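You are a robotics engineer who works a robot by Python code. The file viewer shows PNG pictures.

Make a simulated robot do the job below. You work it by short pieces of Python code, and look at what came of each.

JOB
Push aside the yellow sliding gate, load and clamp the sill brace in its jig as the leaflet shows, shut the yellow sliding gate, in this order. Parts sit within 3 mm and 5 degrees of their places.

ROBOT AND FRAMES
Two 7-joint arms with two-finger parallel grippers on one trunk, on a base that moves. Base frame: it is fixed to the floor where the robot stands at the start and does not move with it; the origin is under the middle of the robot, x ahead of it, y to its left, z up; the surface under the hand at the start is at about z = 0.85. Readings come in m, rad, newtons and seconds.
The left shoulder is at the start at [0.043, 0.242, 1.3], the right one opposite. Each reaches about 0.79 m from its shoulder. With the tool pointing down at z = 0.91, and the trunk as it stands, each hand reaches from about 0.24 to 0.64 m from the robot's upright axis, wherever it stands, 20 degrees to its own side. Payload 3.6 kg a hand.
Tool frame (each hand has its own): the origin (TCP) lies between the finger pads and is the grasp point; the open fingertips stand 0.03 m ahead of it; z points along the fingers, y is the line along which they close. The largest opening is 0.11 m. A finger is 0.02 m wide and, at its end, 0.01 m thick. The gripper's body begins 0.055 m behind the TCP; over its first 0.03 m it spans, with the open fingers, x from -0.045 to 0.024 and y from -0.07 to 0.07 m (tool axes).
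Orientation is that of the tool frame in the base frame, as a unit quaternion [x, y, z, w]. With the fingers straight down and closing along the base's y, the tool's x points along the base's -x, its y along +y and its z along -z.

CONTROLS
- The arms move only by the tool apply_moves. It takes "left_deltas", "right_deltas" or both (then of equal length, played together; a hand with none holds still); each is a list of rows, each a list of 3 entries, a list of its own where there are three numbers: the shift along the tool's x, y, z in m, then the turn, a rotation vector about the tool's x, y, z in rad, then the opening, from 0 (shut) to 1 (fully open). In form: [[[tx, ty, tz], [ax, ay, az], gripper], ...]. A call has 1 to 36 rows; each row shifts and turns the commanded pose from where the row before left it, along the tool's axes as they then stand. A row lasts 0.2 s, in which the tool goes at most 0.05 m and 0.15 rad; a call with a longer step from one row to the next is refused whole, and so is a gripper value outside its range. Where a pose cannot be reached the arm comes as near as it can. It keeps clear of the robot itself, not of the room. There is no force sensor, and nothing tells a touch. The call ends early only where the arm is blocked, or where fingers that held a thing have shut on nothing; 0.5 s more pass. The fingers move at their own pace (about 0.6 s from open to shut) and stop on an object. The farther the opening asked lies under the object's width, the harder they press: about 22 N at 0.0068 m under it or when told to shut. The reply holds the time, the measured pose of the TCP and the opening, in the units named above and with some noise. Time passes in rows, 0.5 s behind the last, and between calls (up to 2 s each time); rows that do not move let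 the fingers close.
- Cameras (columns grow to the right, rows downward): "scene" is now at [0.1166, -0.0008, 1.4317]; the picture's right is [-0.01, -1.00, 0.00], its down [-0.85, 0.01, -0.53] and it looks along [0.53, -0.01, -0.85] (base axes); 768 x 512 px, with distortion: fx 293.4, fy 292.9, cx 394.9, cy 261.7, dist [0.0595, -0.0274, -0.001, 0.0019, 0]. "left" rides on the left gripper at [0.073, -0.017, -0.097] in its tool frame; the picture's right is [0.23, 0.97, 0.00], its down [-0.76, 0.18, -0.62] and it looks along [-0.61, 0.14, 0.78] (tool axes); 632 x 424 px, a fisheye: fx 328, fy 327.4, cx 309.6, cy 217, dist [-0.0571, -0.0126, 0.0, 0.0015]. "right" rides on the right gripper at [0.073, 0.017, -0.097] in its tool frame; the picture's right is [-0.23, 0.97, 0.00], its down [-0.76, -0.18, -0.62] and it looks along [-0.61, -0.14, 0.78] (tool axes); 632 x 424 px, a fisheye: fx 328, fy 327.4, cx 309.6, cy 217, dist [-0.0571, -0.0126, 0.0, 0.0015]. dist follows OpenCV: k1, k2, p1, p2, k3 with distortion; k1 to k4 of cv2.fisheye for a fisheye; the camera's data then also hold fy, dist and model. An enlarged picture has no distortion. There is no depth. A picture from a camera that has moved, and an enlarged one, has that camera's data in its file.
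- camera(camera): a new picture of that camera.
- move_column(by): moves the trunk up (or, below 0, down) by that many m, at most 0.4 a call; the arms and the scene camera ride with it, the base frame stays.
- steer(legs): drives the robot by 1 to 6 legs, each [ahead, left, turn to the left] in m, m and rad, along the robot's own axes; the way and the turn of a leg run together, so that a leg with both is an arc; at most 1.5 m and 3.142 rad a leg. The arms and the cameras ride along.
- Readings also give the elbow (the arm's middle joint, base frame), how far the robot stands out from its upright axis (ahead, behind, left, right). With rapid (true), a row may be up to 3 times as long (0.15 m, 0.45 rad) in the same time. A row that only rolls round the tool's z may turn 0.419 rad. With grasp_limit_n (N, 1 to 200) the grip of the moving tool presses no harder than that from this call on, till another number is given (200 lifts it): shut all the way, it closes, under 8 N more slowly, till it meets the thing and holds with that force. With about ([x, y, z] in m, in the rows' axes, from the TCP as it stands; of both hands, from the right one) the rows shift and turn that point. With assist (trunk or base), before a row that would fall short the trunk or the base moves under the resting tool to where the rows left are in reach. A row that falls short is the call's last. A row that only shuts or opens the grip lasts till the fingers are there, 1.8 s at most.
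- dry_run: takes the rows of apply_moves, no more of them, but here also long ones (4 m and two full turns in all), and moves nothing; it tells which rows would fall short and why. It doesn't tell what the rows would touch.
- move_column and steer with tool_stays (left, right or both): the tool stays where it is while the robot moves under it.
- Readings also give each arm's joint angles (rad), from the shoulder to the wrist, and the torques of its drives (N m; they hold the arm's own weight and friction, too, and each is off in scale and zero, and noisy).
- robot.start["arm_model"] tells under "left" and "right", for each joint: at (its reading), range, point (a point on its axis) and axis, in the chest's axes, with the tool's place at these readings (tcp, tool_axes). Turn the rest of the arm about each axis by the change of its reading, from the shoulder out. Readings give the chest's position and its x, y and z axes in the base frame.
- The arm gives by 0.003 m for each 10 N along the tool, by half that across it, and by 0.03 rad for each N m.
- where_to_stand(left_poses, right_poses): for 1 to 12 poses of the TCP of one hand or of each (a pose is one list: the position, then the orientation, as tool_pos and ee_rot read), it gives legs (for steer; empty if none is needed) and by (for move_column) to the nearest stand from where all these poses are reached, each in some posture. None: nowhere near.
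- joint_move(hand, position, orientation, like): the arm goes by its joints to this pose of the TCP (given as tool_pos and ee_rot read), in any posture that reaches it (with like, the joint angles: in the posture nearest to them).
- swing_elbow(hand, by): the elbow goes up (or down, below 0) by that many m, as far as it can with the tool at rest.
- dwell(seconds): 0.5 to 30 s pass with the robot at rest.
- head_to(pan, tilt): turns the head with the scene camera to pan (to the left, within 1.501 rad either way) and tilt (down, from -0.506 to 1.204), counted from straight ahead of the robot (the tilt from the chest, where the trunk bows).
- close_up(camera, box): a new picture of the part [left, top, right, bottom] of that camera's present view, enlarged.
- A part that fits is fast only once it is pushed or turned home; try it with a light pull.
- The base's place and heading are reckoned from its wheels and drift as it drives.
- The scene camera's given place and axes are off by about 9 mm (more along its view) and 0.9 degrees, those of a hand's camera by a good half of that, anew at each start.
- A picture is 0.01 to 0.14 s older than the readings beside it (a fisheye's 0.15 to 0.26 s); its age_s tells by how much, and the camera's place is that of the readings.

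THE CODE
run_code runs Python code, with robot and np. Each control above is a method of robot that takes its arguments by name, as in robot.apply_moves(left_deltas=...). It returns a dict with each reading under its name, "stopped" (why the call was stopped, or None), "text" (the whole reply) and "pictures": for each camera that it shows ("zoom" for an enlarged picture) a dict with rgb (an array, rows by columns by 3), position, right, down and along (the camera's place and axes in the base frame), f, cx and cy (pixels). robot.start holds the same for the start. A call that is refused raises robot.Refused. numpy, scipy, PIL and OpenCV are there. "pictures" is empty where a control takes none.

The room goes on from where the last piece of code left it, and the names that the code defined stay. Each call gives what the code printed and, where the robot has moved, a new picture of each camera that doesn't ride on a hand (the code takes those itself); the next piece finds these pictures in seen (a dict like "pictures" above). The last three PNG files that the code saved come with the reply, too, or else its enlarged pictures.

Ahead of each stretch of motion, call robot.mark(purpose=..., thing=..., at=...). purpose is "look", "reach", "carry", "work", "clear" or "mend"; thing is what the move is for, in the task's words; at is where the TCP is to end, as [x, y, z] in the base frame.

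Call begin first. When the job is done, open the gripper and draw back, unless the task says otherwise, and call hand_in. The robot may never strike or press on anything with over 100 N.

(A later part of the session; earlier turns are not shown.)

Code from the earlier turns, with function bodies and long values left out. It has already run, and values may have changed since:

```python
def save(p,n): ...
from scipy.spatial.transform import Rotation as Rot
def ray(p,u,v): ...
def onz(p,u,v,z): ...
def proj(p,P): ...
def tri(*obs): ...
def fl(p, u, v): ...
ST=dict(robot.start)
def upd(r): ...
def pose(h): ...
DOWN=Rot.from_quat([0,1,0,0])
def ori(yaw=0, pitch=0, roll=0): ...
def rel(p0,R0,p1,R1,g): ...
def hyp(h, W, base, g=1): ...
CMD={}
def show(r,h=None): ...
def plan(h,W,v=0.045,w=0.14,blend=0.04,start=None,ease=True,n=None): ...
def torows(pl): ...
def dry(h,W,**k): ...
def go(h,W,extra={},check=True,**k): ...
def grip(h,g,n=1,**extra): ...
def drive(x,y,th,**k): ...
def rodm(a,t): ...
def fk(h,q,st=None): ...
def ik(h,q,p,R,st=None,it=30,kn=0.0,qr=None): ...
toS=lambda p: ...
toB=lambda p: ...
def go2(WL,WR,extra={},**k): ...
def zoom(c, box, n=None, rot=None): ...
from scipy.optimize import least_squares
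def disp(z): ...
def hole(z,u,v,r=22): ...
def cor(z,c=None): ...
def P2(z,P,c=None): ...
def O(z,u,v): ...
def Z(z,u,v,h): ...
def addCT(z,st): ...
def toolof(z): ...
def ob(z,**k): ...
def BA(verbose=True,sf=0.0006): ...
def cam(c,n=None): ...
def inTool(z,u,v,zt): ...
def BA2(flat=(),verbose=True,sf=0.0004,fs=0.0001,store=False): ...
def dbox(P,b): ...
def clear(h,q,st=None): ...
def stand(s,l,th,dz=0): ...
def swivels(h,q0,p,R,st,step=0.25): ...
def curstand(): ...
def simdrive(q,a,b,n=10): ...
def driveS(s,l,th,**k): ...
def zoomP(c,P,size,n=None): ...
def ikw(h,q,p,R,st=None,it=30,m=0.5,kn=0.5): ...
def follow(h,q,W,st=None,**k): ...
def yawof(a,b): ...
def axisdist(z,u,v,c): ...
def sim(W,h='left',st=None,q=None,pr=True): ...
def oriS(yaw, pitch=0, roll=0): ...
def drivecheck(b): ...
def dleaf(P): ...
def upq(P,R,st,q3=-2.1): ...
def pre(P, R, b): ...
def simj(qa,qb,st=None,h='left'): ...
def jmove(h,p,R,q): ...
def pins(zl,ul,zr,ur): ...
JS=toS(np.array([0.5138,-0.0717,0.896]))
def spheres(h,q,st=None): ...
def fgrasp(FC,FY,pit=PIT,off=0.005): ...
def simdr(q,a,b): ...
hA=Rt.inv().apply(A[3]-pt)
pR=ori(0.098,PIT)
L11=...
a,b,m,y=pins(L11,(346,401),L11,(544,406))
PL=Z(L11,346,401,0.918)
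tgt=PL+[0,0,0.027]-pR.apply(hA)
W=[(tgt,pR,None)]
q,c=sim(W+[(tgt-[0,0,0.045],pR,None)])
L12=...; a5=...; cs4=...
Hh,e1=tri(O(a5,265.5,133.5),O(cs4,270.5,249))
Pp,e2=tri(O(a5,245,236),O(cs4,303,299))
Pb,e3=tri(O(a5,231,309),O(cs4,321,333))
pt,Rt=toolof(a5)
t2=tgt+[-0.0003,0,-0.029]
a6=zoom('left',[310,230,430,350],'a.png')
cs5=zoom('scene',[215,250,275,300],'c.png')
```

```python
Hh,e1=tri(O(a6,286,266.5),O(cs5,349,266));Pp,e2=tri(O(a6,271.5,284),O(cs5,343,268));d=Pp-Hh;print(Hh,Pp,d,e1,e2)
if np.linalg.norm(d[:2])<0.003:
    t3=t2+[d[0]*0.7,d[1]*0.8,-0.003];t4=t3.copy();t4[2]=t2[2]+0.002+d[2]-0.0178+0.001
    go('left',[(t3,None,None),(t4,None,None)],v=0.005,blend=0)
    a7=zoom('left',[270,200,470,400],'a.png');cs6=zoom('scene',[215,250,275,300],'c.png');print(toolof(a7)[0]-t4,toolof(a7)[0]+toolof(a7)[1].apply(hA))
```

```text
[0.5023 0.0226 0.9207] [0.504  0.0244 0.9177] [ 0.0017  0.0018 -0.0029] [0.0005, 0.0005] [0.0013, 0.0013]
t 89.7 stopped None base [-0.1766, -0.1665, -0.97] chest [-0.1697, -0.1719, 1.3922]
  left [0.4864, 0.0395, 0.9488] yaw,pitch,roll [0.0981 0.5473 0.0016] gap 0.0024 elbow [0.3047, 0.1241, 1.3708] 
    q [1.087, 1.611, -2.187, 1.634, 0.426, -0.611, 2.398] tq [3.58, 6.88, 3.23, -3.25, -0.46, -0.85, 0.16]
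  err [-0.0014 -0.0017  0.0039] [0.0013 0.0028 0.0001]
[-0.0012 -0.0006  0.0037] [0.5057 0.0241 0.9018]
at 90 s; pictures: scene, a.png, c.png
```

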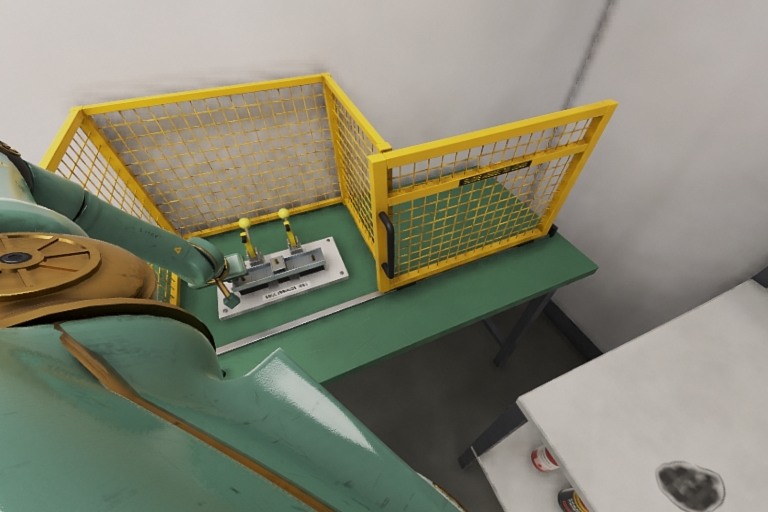

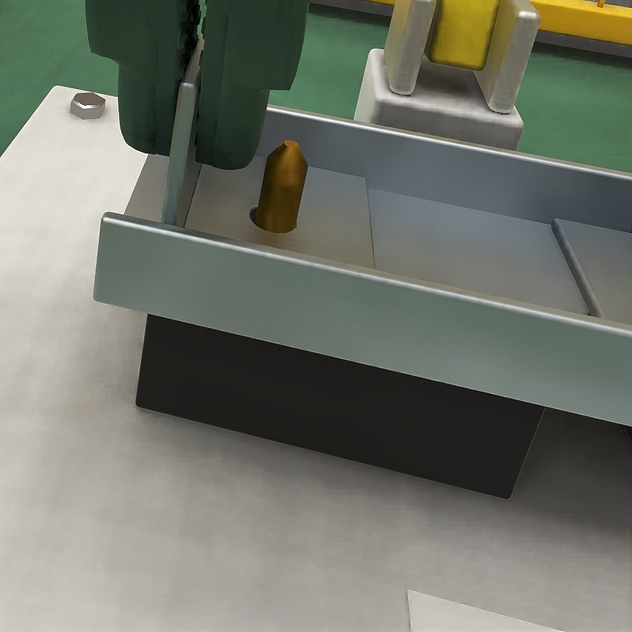

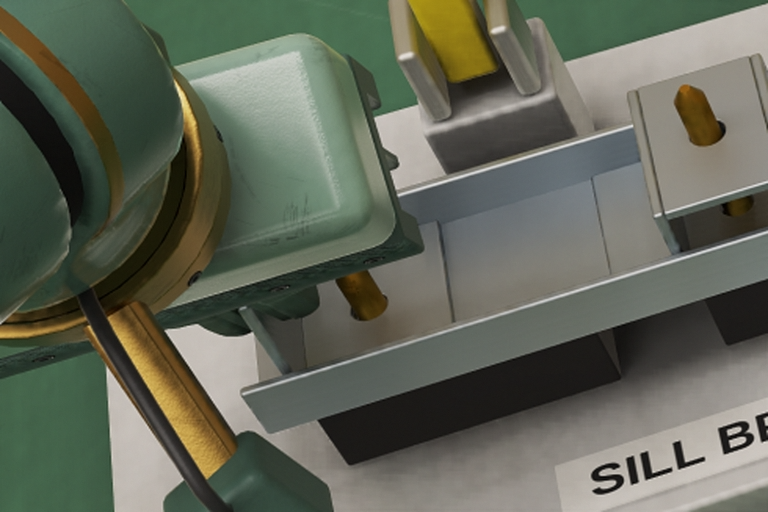

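```python
robot.mark(purpose='clear',thing='angle bracket (left)',at=list(toB([0.47,-0.1,1.35])))
grip('left',0.12)
a8=zoom('left',[270,200,470,400],'a.png')
P2A=0.15
F2=np.array([0.673,0.478,0.8725]);g2,R2_=fgrasp(F2,0.037,P2A,0)
pr_,Rr_=fgrasp(toB([JS[0]+0.001,JS[1]-0.113,0.92]),0.098,P2A,0)
for SP,SJ in(((0.055,0.27,-0.6),(-0.10,-0.15,-0.6)),((0.055,0.27,-0.72),(-0.11,-0.15,-0.72))):
    print(SP)
    p,R=pre(toB([0.67,0.38,1.35]),R2_,SP);print(toS(p))
    W=[(t4+[-0.004,0,0.09],None,None),(toB([0.47,-0.1,1.17]),ori(0,0.3),0.2),(p,R,0.22)]
    q,c=sim(W);simdr(q,curstand(),SP);st=stand(*SP)
    q,c=sim([(g2+[0,0,0.2],R2_,None),(g2,R2_,None)],st=st,q=q)
    bp=toB([0.50,-0.19,1.37])+toB([SP[0]-SJ[0],SP[1]-SJ[1],0]);print(toS(bp))
    q,c=sim([(g2+[0,0,0.2],R2_,None),(toB([0.68,0.39,1.37]),Rr_,None),(bp,Rr_,None)],st=st,q=q)
    simdr(q,SP,SJ)
    q,c=sim([(pr_+[0,0,0.1],Rr_,None),(pr_,Rr_,None)],st=stand(*SJ),q=q)
```

```text
t 90.5 stopped None base [-0.1765, -0.1665, -0.97] chest [-0.1707, -0.1706, 1.3912]
  left [0.4867, 0.0414, 0.9487] yaw,pitch,roll [ 0.0975  0.5535 -0.0007] gap 0.0136 elbow [0.3019, 0.1218, 1.3699] 
    q [1.086, 1.606, -2.192, 1.628, 0.4, -0.613, 2.428] tq [3.87, 6.89, 3.02, -1.13, -0.25, -0.47, 0.14]
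(0.055, 0.27, -0.6)
[ 0.4226 -0.27    1.35  ]
[0.043, 0.046, 0.058, 0.079, 0.102, 0.119, 0.127, 0.124, 0.113, 0.104, 0.108, 0.122, 0.132] (0.043, 'fore', 'lpost') ikerr 0.0 [ 1.55  1.29 -1.04  1.7   2.56 -2.62  2.08] elbow [ 0.345  -0.0085  1.4013]
drive (0.08, 'upper', 'ltop')
[0.088, 0.082, 0.075, 0.069, 0.063, 0.057, 0.054, 0.053, 0.053, 0.053, 0.053, 0.043] (0.043, 'fore', 'leaf') ikerr 0.0 [ 0.68  1.03 -1.18  1.11  1.5  -1.04  1.05] elbow [0.4855 0.5594 1.2519]
[0.655 0.23  1.37 ]
[0.053, 0.053, 0.053, 0.053, 0.054, 0.057, 0.061, 0.066, 0.07, 0.075, 0.079, 0.085, 0.091, 0.097, 0.104, 0.107] (0.053, 'box', 'wall') ikerr 0.0 [ 1.89  0.9  -1.47  1.5   2.49 -2.4   2.2 ] elbow [0.5342 0.4846 1.4564]
drive (0.107, 'box', 'wall')
[0.137, 0.118, 0.1, 0.084, 0.07, 0.061, 0.058, 0.061, 0.067, 0.041, 0.033] (0.033, 'body', 'armR') ikerr 0.0 [ 1.    0.66 -1.39  1.16  1.45 -1.38  1.67] elbow [0.3544 0.0095 1.248 ]
(0.055, 0.27, -0.72)
[ 0.4325 -0.1957  1.35  ]
[0.043, 0.046, 0.057, 0.079, 0.101, 0.118, 0.129, 0.132, 0.125, 0.115, 0.106, 0.109] (0.043, 'fore', 'lpost') ikerr 0.0 [ 1.21  1.49 -0.67  1.8   2.64 -2.67  2.14] elbow [0.3296 0.0532 1.3957]
drive (0.078, 'upper', 'ltop')
[0.088, 0.082, 0.075, 0.069, 0.063, 0.057, 0.054, 0.053, 0.053, 0.053, 0.053, 0.053] (0.053, 'box', 'wall') ikerr 0.0 [ 0.59  1.21 -1.25  1.23  1.54 -0.88  1.1 ] elbow [0.51   0.5548 1.2809]
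[0.665 0.23  1.37 ]
[0.053, 0.053, 0.053, 0.053, 0.054, 0.057, 0.061, 0.066, 0.07, 0.075, 0.079, 0.083, 0.087, 0.091, 0.095, 0.097] (0.053, 'box', 'wall') ikerr 0.0001 [ 1.94  1.09 -1.5   1.59  2.53 -2.45  2.25] elbow [0.5508 0.4842 1.45  ]
drive (0.097, 'box', 'wall')
[0.135, 0.119, 0.103, 0.088, 0.079, 0.072, 0.068, 0.068, 0.067, 0.041, 0.033] (0.033, 'body', 'armR') ikerr 0.0 [ 1.02  0.85 -1.49  1.27  1.49 -1.28  1.72] elbow [0.3738 0.0075 1.2696]
at 90 s; pictures: scene, a.png
```

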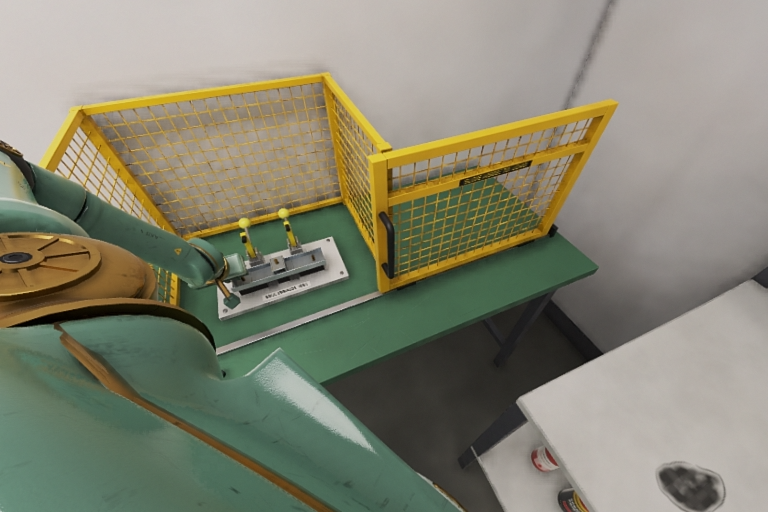

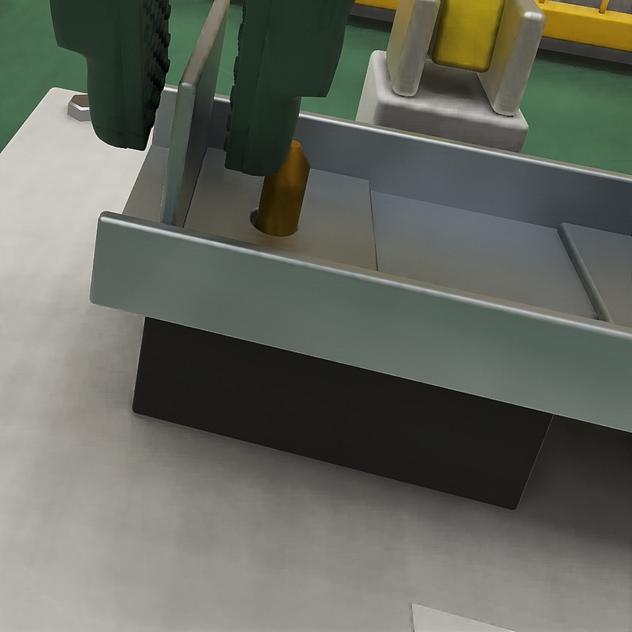

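```python
SP,SJ=(0.055,0.27,-0.72),(-0.11,-0.15,-0.72)
p,R=pre(toB([0.675,0.37,1.345]),ori(0.037,0.3),SP)
W=[(t4+[-0.004,0,0.1],None,None),(toB([0.47,-0.11,1.17]),ori(0,0.35),0.2),(p,R,0.22)]
q,c=sim(W)
go('left',W,blend=0.05)
js7=zoom('scene',[205,215,345,315],'c.png')
c=drivecheck(SP);print(c)
W=[(g2+[0,0,0.25],R2_,None),(g2+[0,0,0.08],R2_,None)]
q,c2=sim(W+[(g2,R2_,None)],st=stand(*SP))
if c[0]>0.04:
    robot.mark(purpose='reach',thing='angle bracket behind the leaflet',at=list(g2))
    driveS(*SP)
    L13=cam('left','a.png')
    q,c=sim(W)
    if c>0.035:
        go('left',W)
        b1=zoomP('left',F2,150,'b.png');addCT(b1,ST)
```

```text
[0.043, 0.045, 0.056, 0.078, 0.1, 0.117, 0.126, 0.129, 0.123, 0.114, 0.107, 0.107] (0.043, 'fore', 'lpost') ikerr 0.0 [ 1.18  1.53 -0.69  1.91  2.34 -2.4   1.97] elbow [0.3254 0.0638 1.399 ]
t 93.9 stopped None base [-0.1766, -0.1665, -0.97] chest [-0.1705, -0.1705, 1.3914]
  left [0.4495, -0.1664, 1.3476] yaw,pitch,roll [-0.2167  0.3047  0.0009] gap 0.0235 elbow [0.3182, 0.0897, 1.401] 
    q [1.089, 1.536, -0.592, 1.923, 2.351, -2.412, 1.983] tq [7.49, 6.3, 5.76, -0.84, -0.35, -0.11, 0.09]
  err [-0.002   0.0008  0.0026] [-0.0002 -0.0048 -0.0037]
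(0.081, 'upper', 'lpost')
[0.096, 0.086, 0.076, 0.066, 0.057, 0.053, 0.053, 0.053, 0.053, 0.053, 0.053, 0.053] (0.053, 'box', 'wall') ikerr 0.0 [ 0.57  1.21 -1.22  1.23  1.53 -0.89  1.1 ] elbow [0.5092 0.5558 1.2795]
t 98.4 stopped None base [0.0304, 0.2774, -0.72] chest [0.0403, 0.2696, 1.3903]
  left [0.6399, 0.4268, 1.3459] yaw,pitch,roll [0.0345 0.3033 0.0008] gap 0.0235 elbow [0.4455, 0.6454, 1.3977] 
    q [1.089, 1.534, -0.592, 1.923, 2.351, -2.414, 1.984] tq [8.06, 5.82, 5.92, -1.06, -0.32, -0.07, 0.06]
  right [-0.0122, -0.2571, 1.2208] yaw,pitch,roll [-0.7133  0.3044 -0.0002] gap 0.0541 elbow [-0.321, -0.1357, 1.4841] 
    q [0.499, 1.922, -0.634, 2.295, -1.915, 1.182, -2.889] tq [4.75, 14.41, 7.36, -3.46, -0.41, -0.24, 0.15]
[0.094, 0.084, 0.075, 0.065, 0.057, 0.053, 0.053, 0.053, 0.053, 0.053] (0.053, 'box', 'wall') ikerr 0.0 [ 0.64  1.41 -1.2   1.5   1.6  -1.04  1.22] elbow [0.5099 0.5868 1.3331]
t 101.6 stopped None base [0.0304, 0.2773, -0.72] chest [0.0389, 0.2693, 1.3909]
  left [0.669, 0.4773, 0.9847] yaw,pitch,roll [0.0344 0.1542 0.0034] gap 0.0235 elbow [0.4537, 0.6334, 1.3305] 
    q [0.595, 1.407, -1.148, 1.492, 1.59, -1.051, 1.215] tq [8.96, 11.86, 5.49, -0.24, -0.26, -0.13, 0.14]
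  err [ 0.0006 -0.0005  0.0018] [ 0.0035 -0.0041 -0.0026]
at 102 s; pictures: scene, c.png, a.png, b.png
```

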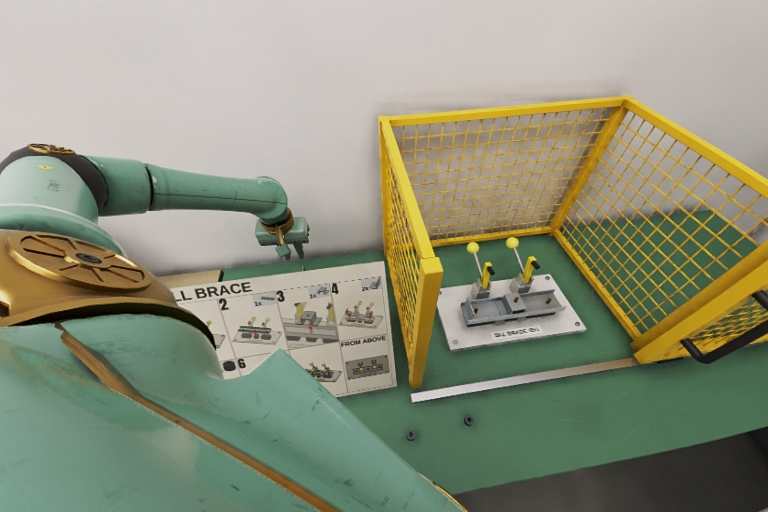

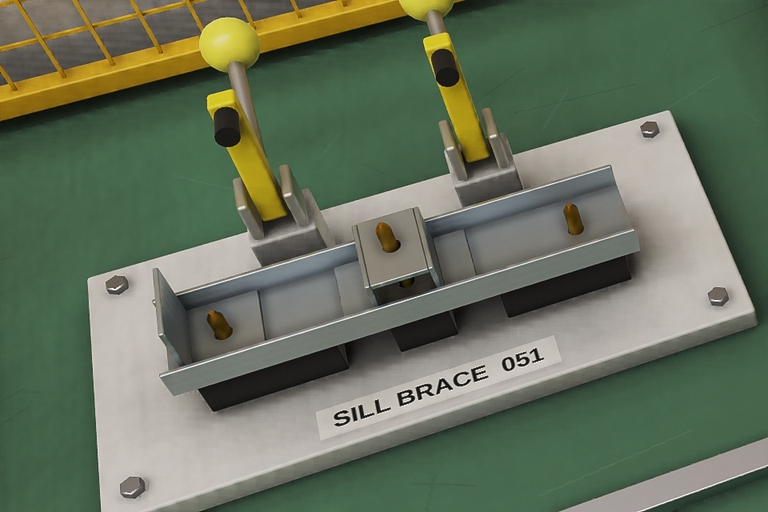

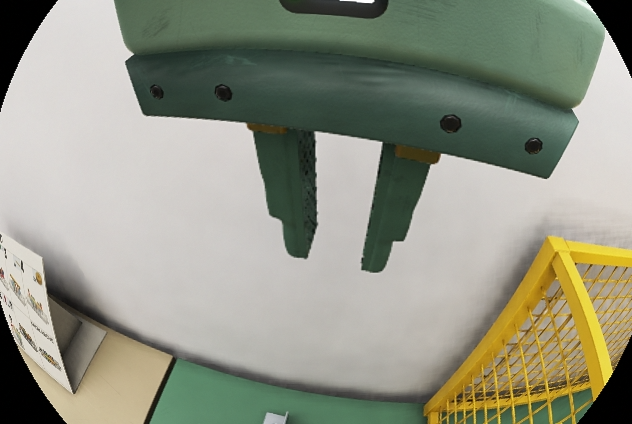

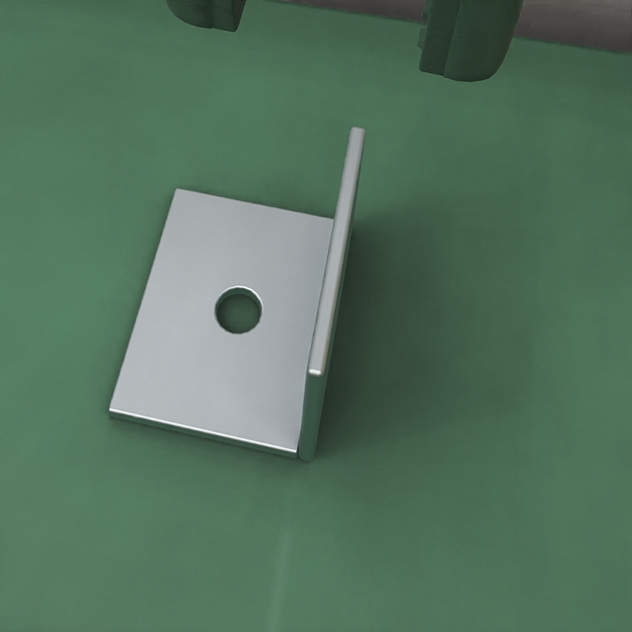

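```python
A=np.array([Z(b1,*uv,0.852) for uv in((109,409),(176,188),(298,451),(239,310))]);f0,f1=Z(b1,316,373,0.888),Z(b1,359,127,0.888)
print(A,f0,f1,np.linalg.norm(A[0]-A[1]))
d=(A[1]-A[0])+(f1-f0);FY=np.arctan2(d[1],d[0]);n=np.array([-np.sin(FY),np.cos(FY),0])
F2=A[3]-0.0183*n;F2[2]=0.8725;print(FY,F2,(f0+f1)/2)
g2,R2_=fgrasp(F2,FY,P2A,0)
W=[(g2+[0,0,0.035],R2_,None),(g2,R2_,None)];q,c=sim(W)
if c>0.03 and np.linalg.norm((F2-(f0+f1)/2)[:2])<0.004:
    go('left',W,v=0.028)
    grip('left',0)
    b3=zoom('left',[210,170,410,370],'a.png');addCT(b3,ST);print(toolof(b3)[0]-g2)
    L14=cam('left','b.png')
```

```text
[[0.6462 0.5106 0.852 ]
 [0.6935 0.5139 0.852 ]
 [0.6488 0.4741 0.852 ]
 [0.6712 0.4924 0.852 ]] [0.6494 0.4723 0.888 ] [0.6967 0.4756 0.888 ] 0.04739063859975803
0.06941877615476315 [0.6725 0.4742 0.8725] [0.673  0.4739 0.888 ]
[0.054, 0.054, 0.054] (0.054, 'box', 'wall') ikerr 0.0 [ 0.54  1.21 -1.18  1.24  1.51 -0.91  1.15] elbow [0.5091 0.5546 1.2776]
t 102.8 stopped None base [0.0304, 0.2773, -0.72] chest [0.0388, 0.2692, 1.3908]
  left [0.6682, 0.4744, 0.9031] yaw,pitch,roll [ 0.0679  0.1501 -0.0031] gap 0.0235 elbow [0.4604, 0.5974, 1.2846] 
    q [0.586, 1.216, -1.255, 1.246, 1.531, -0.887, 1.152] tq [9.0, 11.55, 4.52, -0.36, -0.23, 0.03, 0.14]
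  err [0.0003 0.0005 0.0002] [-0.0031 -0.0003 -0.0015]
t 103.3 stopped None base [0.0304, 0.2773, -0.72] chest [0.0389, 0.2692, 1.3908]
  left [0.6702, 0.4736, 0.9046] yaw,pitch,roll [ 0.0679  0.1501 -0.0031] gap 0.0024 elbow [0.4604, 0.5974, 1.2846] 
    q [0.588, 1.218, -1.255, 1.248, 1.531, -0.887, 1.152] tq [9.39, 10.95, 4.76, -0.4, -0.19, 0.02, 0.13]
[0.0001 0.0006 0.0022]
at 103 s; pictures: scene, a.png, b.png
```

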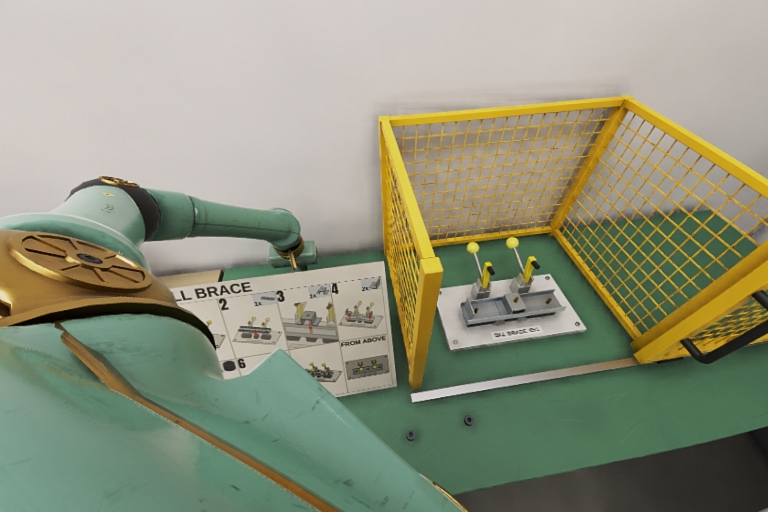

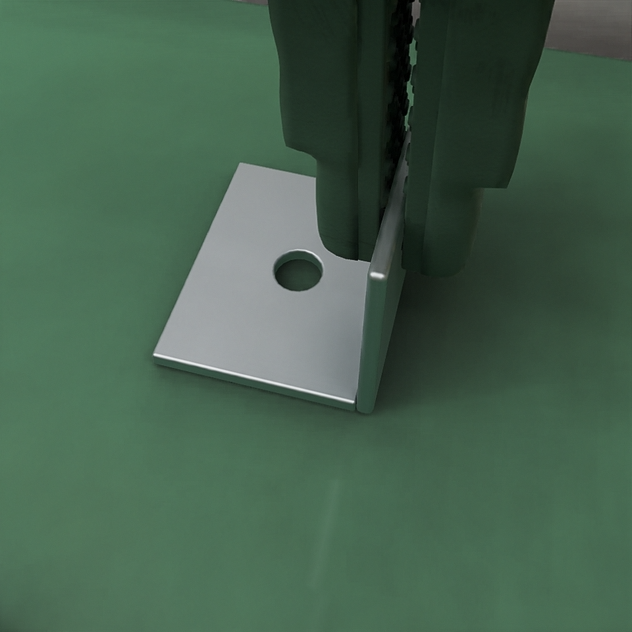

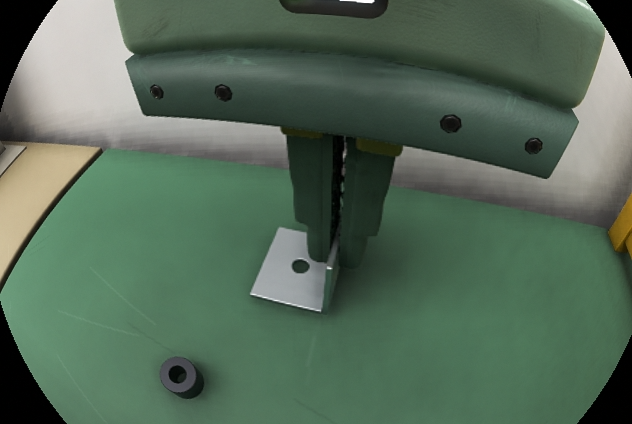

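```python
pt,Rt=toolof(b3)
A=np.array([Z(b3,*uv,0.852) for uv in((153,354),(355,402),(240,163),(298.5,270))])
hB=Rt.inv().apply(A[3]-pt);print(hB,Rt.inv().apply(A-A[3]),np.linalg.norm(A[0]-A[1]),np.linalg.norm(A[0]-A[2]))
SL3=Z(L14,178,374,0.862);print('sleeve',SL3)
Rr_=ori(0.098,P2A);PR=toB([JS[0]+0.001,JS[1]-0.0945,0.918]);pr_=PR-Rr_.apply(hB)
robot.mark(purpose='carry',thing='angle bracket (right)',at=list(pr_-[0,0,0.018]))
bp=toB([0.50,-0.15,1.365])+toB([SP[0]-SJ[0],SP[1]-SJ[1],0])
W=[(g2+[0,0,0.22],R2_,None),(toB([0.69,0.38,1.33]),ori(0.098,0.25),None),(bp,ori(0.098,0.25),None)]
q,c=sim(W);W2=[(pr_+[-0.012,0,0.06],Rr_,None)];q,c2=sim(W2,st=stand(*SJ),q=q)
if min(c,c2)>0.035:
    go('left',W,blend=0.06)
    c=drivecheck(SJ);print(c)
    if c[0]>0.04:
        driveS(*SJ);L15=cam('left','a.png')
        q,c=sim(W2)
        if c>0.035:
            go('left',W2)
            b4=zoom('left',[190,200,390,400],'b.png');addCT(b4,ST)
            cs7=zoomP('scene',PR,90,'c.png')
```

```text
[0.0033 0.0189 0.0531] [[ 0.0235  0.0199 -0.0036]
 [ 0.0237 -0.0169 -0.0035]
 [-0.0235  0.0199  0.0035]
 [ 0.      0.      0.    ]] 0.03675681445001383 0.04751652408660559
sleeve [0.5896 0.5201 0.862 ]
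[0.055, 0.055, 0.054, 0.054, 0.054, 0.056, 0.061, 0.066, 0.071, 0.076, 0.083, 0.091, 0.1, 0.104] (0.054, 'box', 'wall') ikerr 0.0 [ 1.73  1.22 -1.21  1.77  2.52 -2.6   2.37] elbow [0.5469 0.5175 1.4177]
[0.101, 0.086, 0.072, 0.061, 0.052, 0.046, 0.046, 0.052, 0.057] (0.046, 'upper', 'lpost') ikerr 0.0 [ 0.99  0.98 -1.26  1.56  1.57 -1.6   1.89] elbow [0.3786 0.0392 1.2866]
t 106.7 stopped None base [0.0304, 0.2773, -0.72] chest [0.0391, 0.2694, 1.3907]
  left [0.6383, 0.3271, 1.3668] yaw,pitch,roll [ 0.1007  0.2509 -0.0006] gap 0.0024 elbow [0.5009, 0.562, 1.4156] 
    q [1.689, 1.218, -1.161, 1.777, 2.553, -2.656, 2.416] tq [12.8, -1.42, 5.8, -1.14, -0.25, -0.3, 0.13]
  err [-0.0001 -0.0009  0.0018] [-0.0005 -0.001   0.0027]
(0.086, 'upper', 'lpost')
t 109.5 stopped None base [-0.0891, -0.1475, -0.73] chest [-0.0797, -0.1539, 1.3918]
  left [0.5186, -0.0962, 1.366] yaw,pitch,roll [ 0.0968  0.2509 -0.0001] gap 0.0024 elbow [0.3798, 0.138, 1.4168] 
    q [1.688, 1.22, -1.161, 1.778, 2.553, -2.655, 2.414] tq [11.93, -0.99, 6.35, -0.76, -0.36, -0.13, 0.04]
  right [-0.132, -0.6811, 1.22] yaw,pitch,roll [-0.7136  0.3051 -0.002 ] gap 0.0541 elbow [-0.4369, -0.5588, 1.4825] 
    q [0.501, 1.92, -0.635, 2.295, -1.915, 1.183, -2.889] tq [3.92, 15.1, 7.74, -3.37, -0.52, -0.19, 0.21]
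[0.096, 0.081, 0.067, 0.054, 0.044, 0.038, 0.038, 0.046, 0.052] (0.038, 'upper', 'lpost') ikerr 0.0 [ 0.97  0.95 -1.22  1.56  1.56 -1.64  1.93] elbow [0.386  0.0432 1.2789]
t 111.6 stopped None base [-0.089, -0.1472, -0.73] chest [-0.0789, -0.1562, 1.3924]
  left [0.5089, -0.1879, 1.0314] yaw,pitch,roll [0.0985 0.1544 0.0024] gap 0.0024 elbow [0.3757, 0.074, 1.2697] 
    q [0.906, 0.93, -1.127, 1.569, 1.539, -1.698, 1.937] tq [14.41, 5.51, 6.33, 1.92, -0.27, -0.06, 0.15]
  err [ 0.0005 -0.0029  0.0004] [ 0.0028 -0.0042  0.0005]
at 112 s; pictures: scene, a.png, b.png, c.png
```

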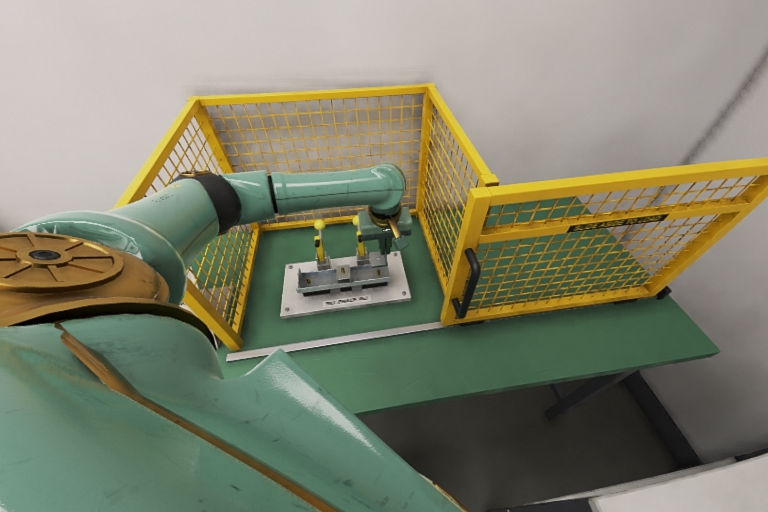

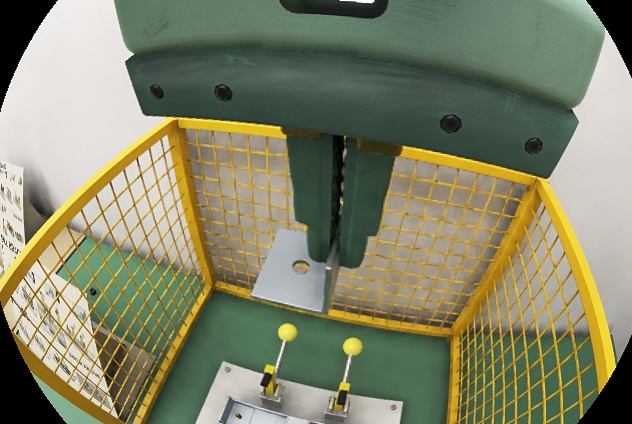

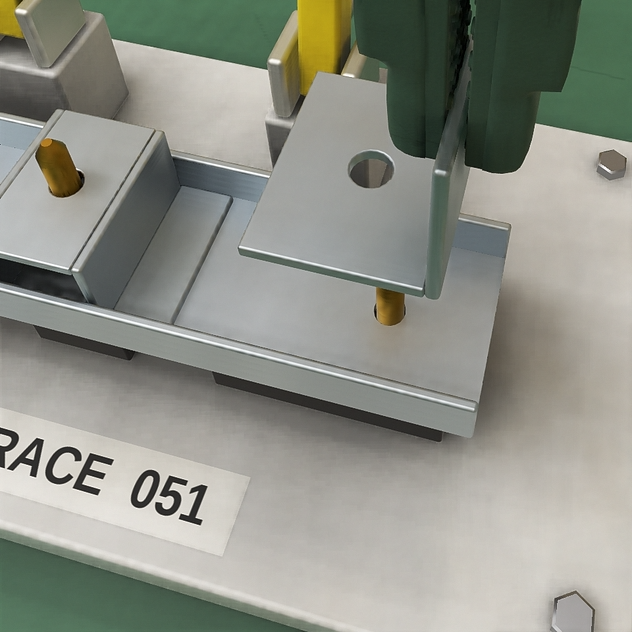

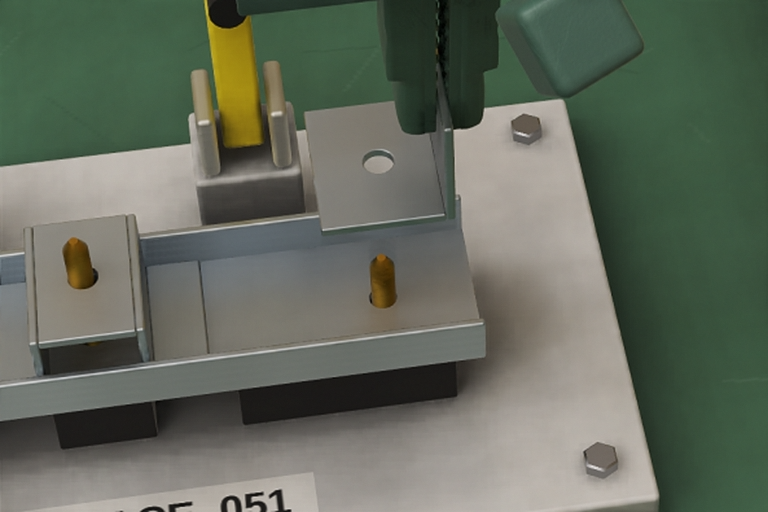

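```python
pt,Rt=toolof(b4);hz=(pt+Rt.apply(hB))[2];Hh=Z(b4,371.5,170,hz);hB=Rt.inv().apply(Hh-pt);print(hB,Hh)
Pb=Z(b4,390,312,0.8977);Pm=Z(b4,46,143,0.946);print(Pb,Pm,np.linalg.norm((Pb-Pm)[:2]),yawof(Pm,Pb),'scene',Z(cs7,382,257,0.918),Z(cs7,378,161,hz))
ych=yawof(Z(b4,0,289,0.911),Z(b4,476,405,0.911));yan=yawof(Z(b4,240,247,hz),Z(b4,424,289,hz));print(ych,yan)
tgt=np.array([Pb[0],Pb[1],0.918+0.005])-Rr_.apply(hB)
W=[(tgt+[0,0,0.02],None,None),(tgt,None,None)];q,c=sim(W)
go('left',W,v=0.018,blend=0.01)
b5=zoom('left',[240,210,360,330],'a.png');addCT(b5,ST);cs8=zoomP('scene',PR,60,'c.png');print(toolof(b5)[0]-tgt)
```

```text
[0.0041 0.0185 0.053 ] [ 0.5109 -0.1682  0.9774]
[ 0.5206 -0.1682  0.8977] [ 0.5113 -0.0762  0.946 ] 0.09248095116119806 0.10095679048664705 scene [ 0.5228 -0.1652  0.918 ] [ 0.5114 -0.1662  0.9774]
0.10330474935639614 0.0994925834977263
[0.061, 0.047] (0.047, 'body', 'armR') ikerr 0.0 [ 0.83  0.85 -1.13  1.39  1.42 -1.54  1.8 ] elbow [0.3723 0.0269 1.2453]
t 112.9 stopped None base [-0.089, -0.1472, -0.73] chest [-0.0788, -0.1562, 1.3924]
  left [0.518, -0.1887, 0.9745] yaw,pitch,roll [0.1005 0.1524 0.0024] gap 0.0024 elbow [0.3691, 0.0546, 1.2448] 
    q [0.84, 0.845, -1.131, 1.393, 1.421, -1.548, 1.812] tq [15.07, 5.71, 5.86, 2.17, -0.26, -0.07, 0.15]
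  err [-0.0006 -0.0017 -0.0015] [ 0.0026 -0.0022  0.0025]
[ 0.0013 -0.0015 -0.0006]
at 113 s; pictures: scene, a.png, c.png
```

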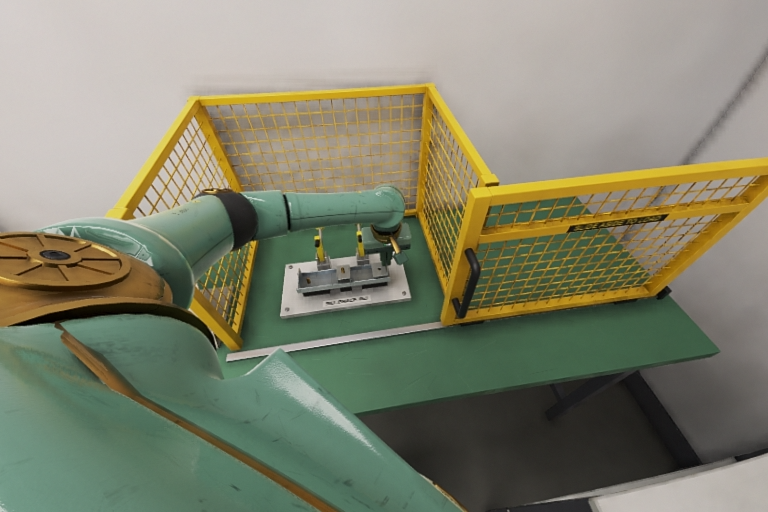

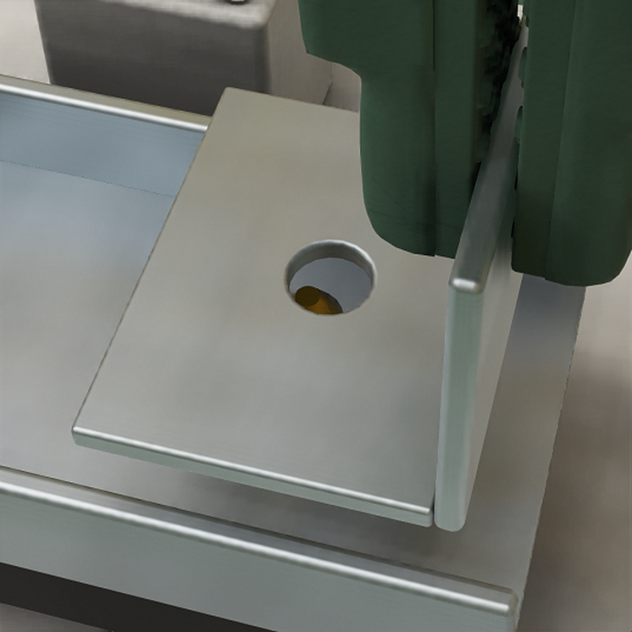

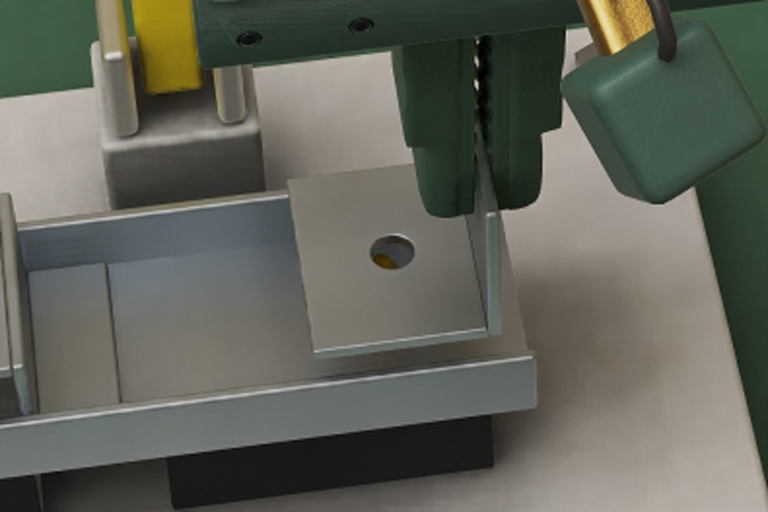

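```python
pt,Rt=toolof(b5);hz=(pt+Rt.apply(hB))[2];Hh=Z(b5,331,277.5,hz);Pp=Z(b5,308,297,0.918);d=Pp-Hh;print(Hh,Pp,d)
print('front wall to pin',toS(Pp)[0]-toS(Z(b5,300,548,0.911))[0])
if np.linalg.norm(d[:2])<0.004:
    t3=tgt+[d[0]*0.7,d[1]*0.9,-0.002];t4=t3.copy();t4[2]=tgt[2]-(hz-0.9)+0.001
    go('left',[(t3,None,None),(t4,None,None)],v=0.005,blend=0)
    b6=zoom('left',[190,190,410,390],'a.png');cs9=zoomP('scene',PR,60,'c.png');print(toolof(b6)[0]+toolof(b6)[1].apply(hB))
```

```text
[ 0.5226 -0.1694  0.9225] [ 0.5223 -0.1667  0.918 ] [-0.0002  0.0027 -0.0045]
front wall to pin 0.024820232140687015
t 114.4 stopped None base [-0.0889, -0.1472, -0.73] chest [-0.0793, -0.1559, 1.3925]
  left [0.5218, -0.1861, 0.962] yaw,pitch,roll [ 0.1004  0.1624 -0.0001] gap 0.0029 elbow [0.3628, 0.057, 1.241] 
    q [0.82, 0.827, -1.129, 1.346, 1.384, -1.497, 1.77] tq [4.17, 0.29, 0.5, 2.56, 1.9, 0.55, 0.26]
  err [ 0.0034 -0.0016  0.0075] [ 0.0011 -0.0124  0.0024]
[ 0.5252 -0.1669  0.9074]
at 114 s; pictures: scene, a.png, c.png
```

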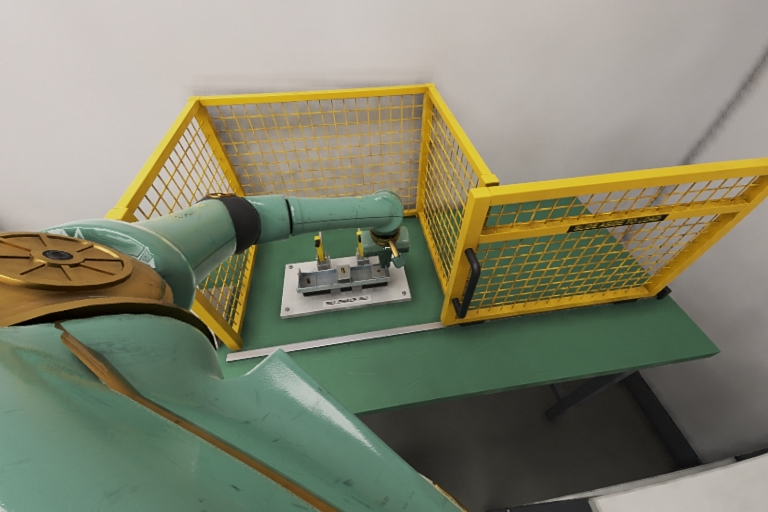

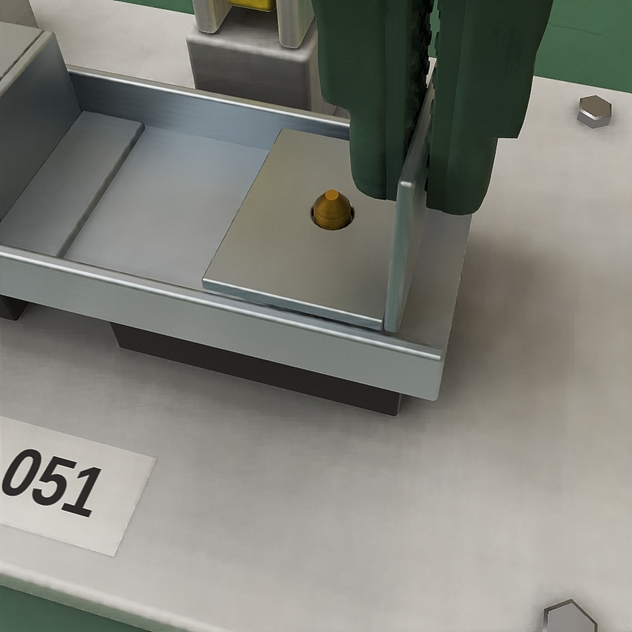

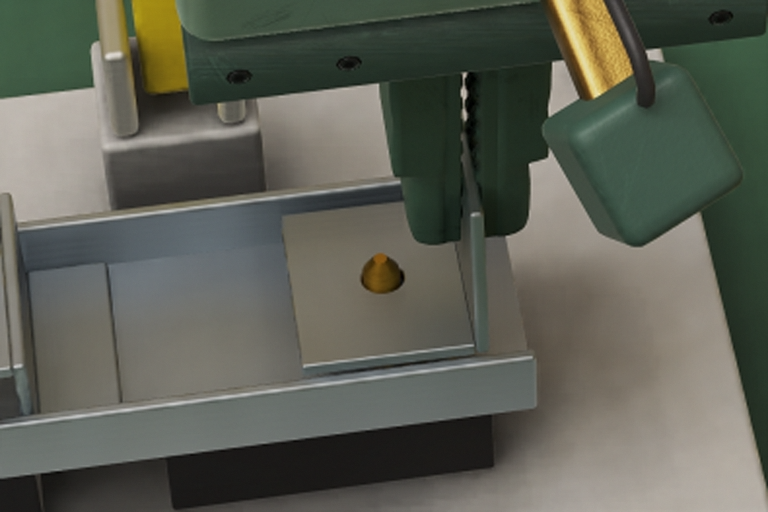

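```python
MODR=np.array([[-0.0237,0.0197,0],[-0.0237,-0.0169,0],[0.0237,0.0197,0],[0,0,0],[-0.0232,-0.0183,0.0355]])
def fitpart(obs,X0,R0):
    def res(x):
        R=Rot.from_rotvec(x[3:6])*R0;r=[]
        for k,(z,M,uv) in enumerate(obs):
            off=x[6:8] if k else 0
            r+=list((P2(z,x[:3]+R.apply(M))+off-np.array(uv)).ravel())
        return np.r_[r,x[6:8]/100]
    s=least_squares(res,np.r_[X0,0,0,0,0,0],x_scale=[.001]*3+[.01]*3+[1,1]);print('res',np.round(s.fun,1))
    return s.x[:3],Rot.from_rotvec(s.x[3:6])*R0
Rj=Rot.from_euler('z',0.1)
X5,R5_=fitpart([(b5,MODR,[(73,428),(432,508),(226,88),(331,277.5),(466,284)]),(cs8,MODR,[(314,352),(486,329),(287,180),(392,251),(493,213)])],Hh,Rj);print(X5,(Rj.inv()*R5_).as_rotvec())
X6,R6_=fitpart([(b6,MODR,[(202,277),(382,321),(281,128),(332,213),(406,183)]),(cs9,MODR,[(303,366),(473,345),(282,215),(382,275),(476,214)])],Hh,Rj);print(X6,(Rj.inv()*R6_).as_rotvec())
print('pin',Z(b6,332,195,0.918),'wall yaw',yawof(Z(b6,0,250,0.912),Z(b6,440,355,0.912)),toS(Z(b6,332,195,0.918))[0]-toS(Z(b6,300,321,0.912))[0],toS(Z(b6,300,114,0.912))[0]-toS(Z(b6,332,195,0.918))[0])
```

```text
res [-0.  -1.5  1.2  1.  -0.3  0.4 -1.  -0.3 -0.1  0.4  0.4 -2.   1.4 -2.  -0.2  1.3 -0.1  1.1 -1.5  1.6 -0.1  0.1]
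[ 0.5226 -0.1693  0.9225] [0.008  0.0054 0.0056]
res [-1.3 -0.2  0.4 -0.4  1.3  0.4  0.   0.3 -0.2  0.1  0.  -2.2  1.8 -2.3 -1.6  0.3  0.1  2.  -0.3  2.3 -0.1 -0. ]
[ 0.5224 -0.167   0.9105] [ 0.0101  0.1378 -0.0062]
pin [ 0.5217 -0.1674  0.918 ] wall yaw 0.0946151845979443 0.025796268342382633 0.025874483794622982
at 114 s; pictures: none, as the robot has not moved
```

```python
robot.mark(purpose='mend',thing='angle bracket (right)',at=list(t4))
pt,Rt=toolof(b6);pm,Rm=pose('left');print(pt,pm)
hB2=Rt.inv().apply(X6-pt);Rin=Rt.inv()*R6_
pnow=(pt+pm)/2;off=np.array([0.0003,-0.0014,-0.001]);Rn=ori(0.0985,0.161)
hc=pnow+Rn.apply(hB2)-off
Rlev=Rot.from_euler('z',0.097)*Rin.inv();print((Rlev*DOWN.inv()).as_euler('yxz'))
Ra=ori(0.0985,0.19)
W=[(hc+[0.0003,0,0.0008]-Rn.apply(hB2),Rn,None),(hc+[0.001,0,0.0008]-Rn.apply(hB2),Rn,None),(hc+[0.001,0,-0.0035]-Ra.apply(hB2),Ra,None)]
rows=torows((CMD['left'],[(p,R,0) for p,R,g in W]))
r=show(robot.apply_moves(left_deltas=rows),'left');CMD['left']=W[-1][:2]
b7=zoom('left',[190,190,410,390],'a.png');cs10=zoomP('scene',PR,60,'c.png');print(toolof(b7)[0]-W[-1][0],pose('left')[0]-W[-1][0])
```

```text
[ 0.5226 -0.1857  0.9604] [ 0.5218 -0.1861  0.962 ]
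[-0.3005 -0.0091  0.1015]
t 115.4 stopped None base [-0.0891, -0.1472, -0.73] chest [-0.0787, -0.1561, 1.3924]
  left [0.5217, -0.1859, 0.958] yaw,pitch,roll [ 0.0982  0.1904 -0.0033] gap 0.0024 elbow [0.3628, 0.0576, 1.2374] 
    q [0.808, 0.833, -1.136, 1.368, 1.339, -1.478, 1.794] tq [14.16, 4.26, 5.49, 1.93, 0.12, -0.01, 0.08]
[ 0.001  -0.0017 -0.0018] [ 0.0003 -0.0012 -0.0006]
at 115 s; pictures: scene, a.png, c.png
```

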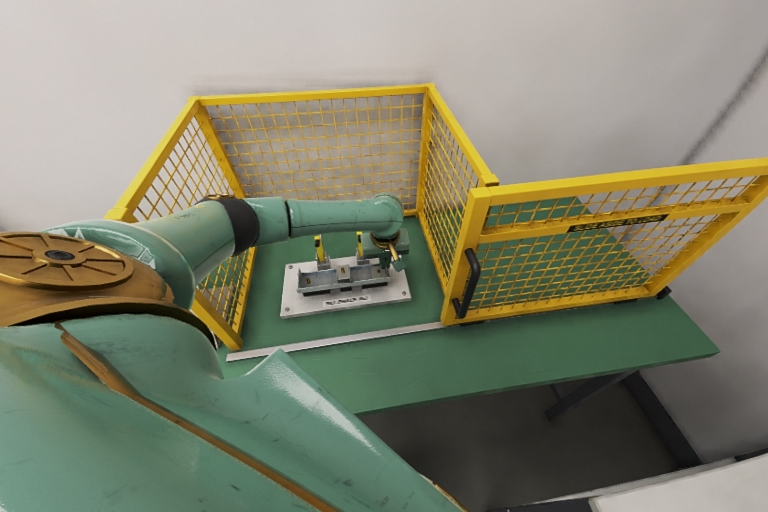

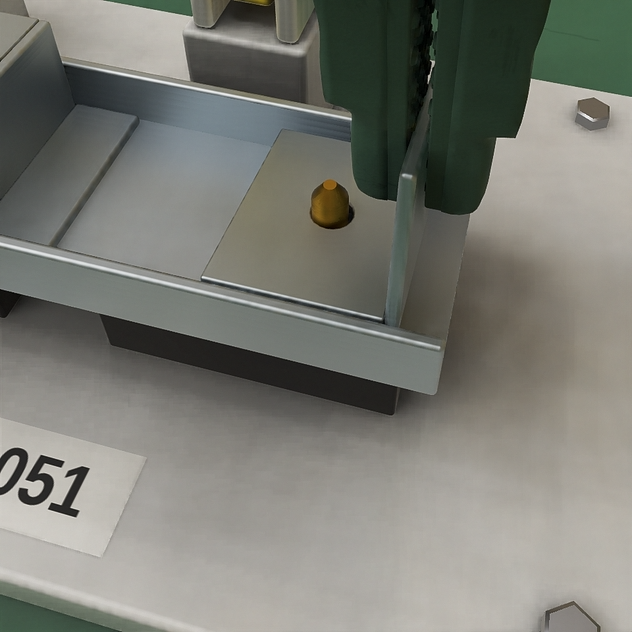

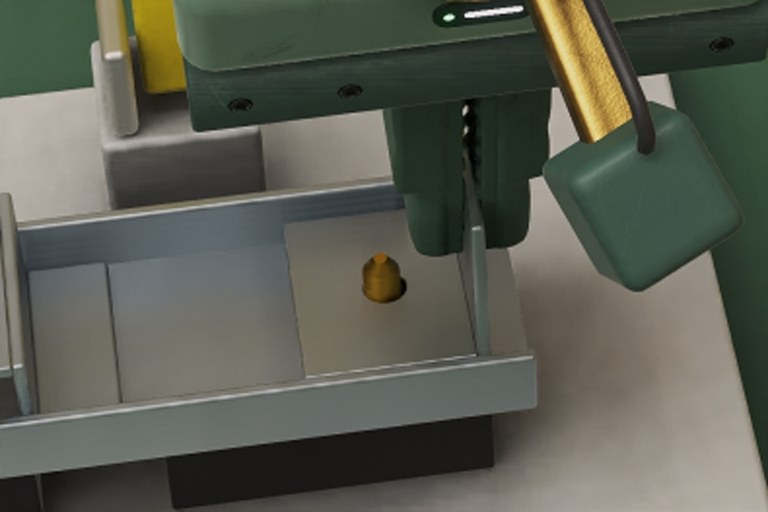

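```python
Rb=ori(0.0985,0.30)
t4=hc+[0.0006,0.0003,-0.0095]-Rb.apply(hB2)
go('left',[(t4,Rb,None)],v=0.003,w=0.04)
cs11=zoomP('scene',PR,60,'a.png')
if abs(pose('left')[0][2]-t4[2])<0.003:
    robot.mark(purpose='clear',thing='angle bracket (right)',at=list(toB([0.5,-0.05,1.35])))
    grip('left',0.12)
b8=zoom('left',[190,190,410,390],'b.png');cs12=zoomP('scene',PR,60,'c.png')
```

```text
t 116.7 stopped None base [-0.089, -0.1472, -0.73] chest [-0.0786, -0.1561, 1.3924]
  left [0.5155, -0.1867, 0.9522] yaw,pitch,roll [ 0.099   0.2993 -0.0008] gap 0.0024 elbow [0.3585, 0.0613, 1.2312] 
    q [0.775, 0.836, -1.164, 1.442, 1.182, -1.466, 1.915] tq [12.75, 4.96, 4.75, 2.77, 0.12, 0.01, 0.1]
  err [-0.0001 -0.0018  0.0002] [-0.0008  0.0006  0.0005]
t 117.2 stopped None base [-0.089, -0.1472, -0.73] chest [-0.0791, -0.1561, 1.3924]
  left [0.5136, -0.1857, 0.9525] yaw,pitch,roll [ 0.0968  0.3055 -0.0027] gap 0.0133 elbow [0.3601, 0.0644, 1.2324] 
    q [0.773, 0.84, -1.164, 1.449, 1.178, -1.466, 1.918] tq [14.52, 5.17, 5.48, 1.69, -0.23, -0.2, 0.06]
at 117 s; pictures: scene, a.png, b.png, c.png
```

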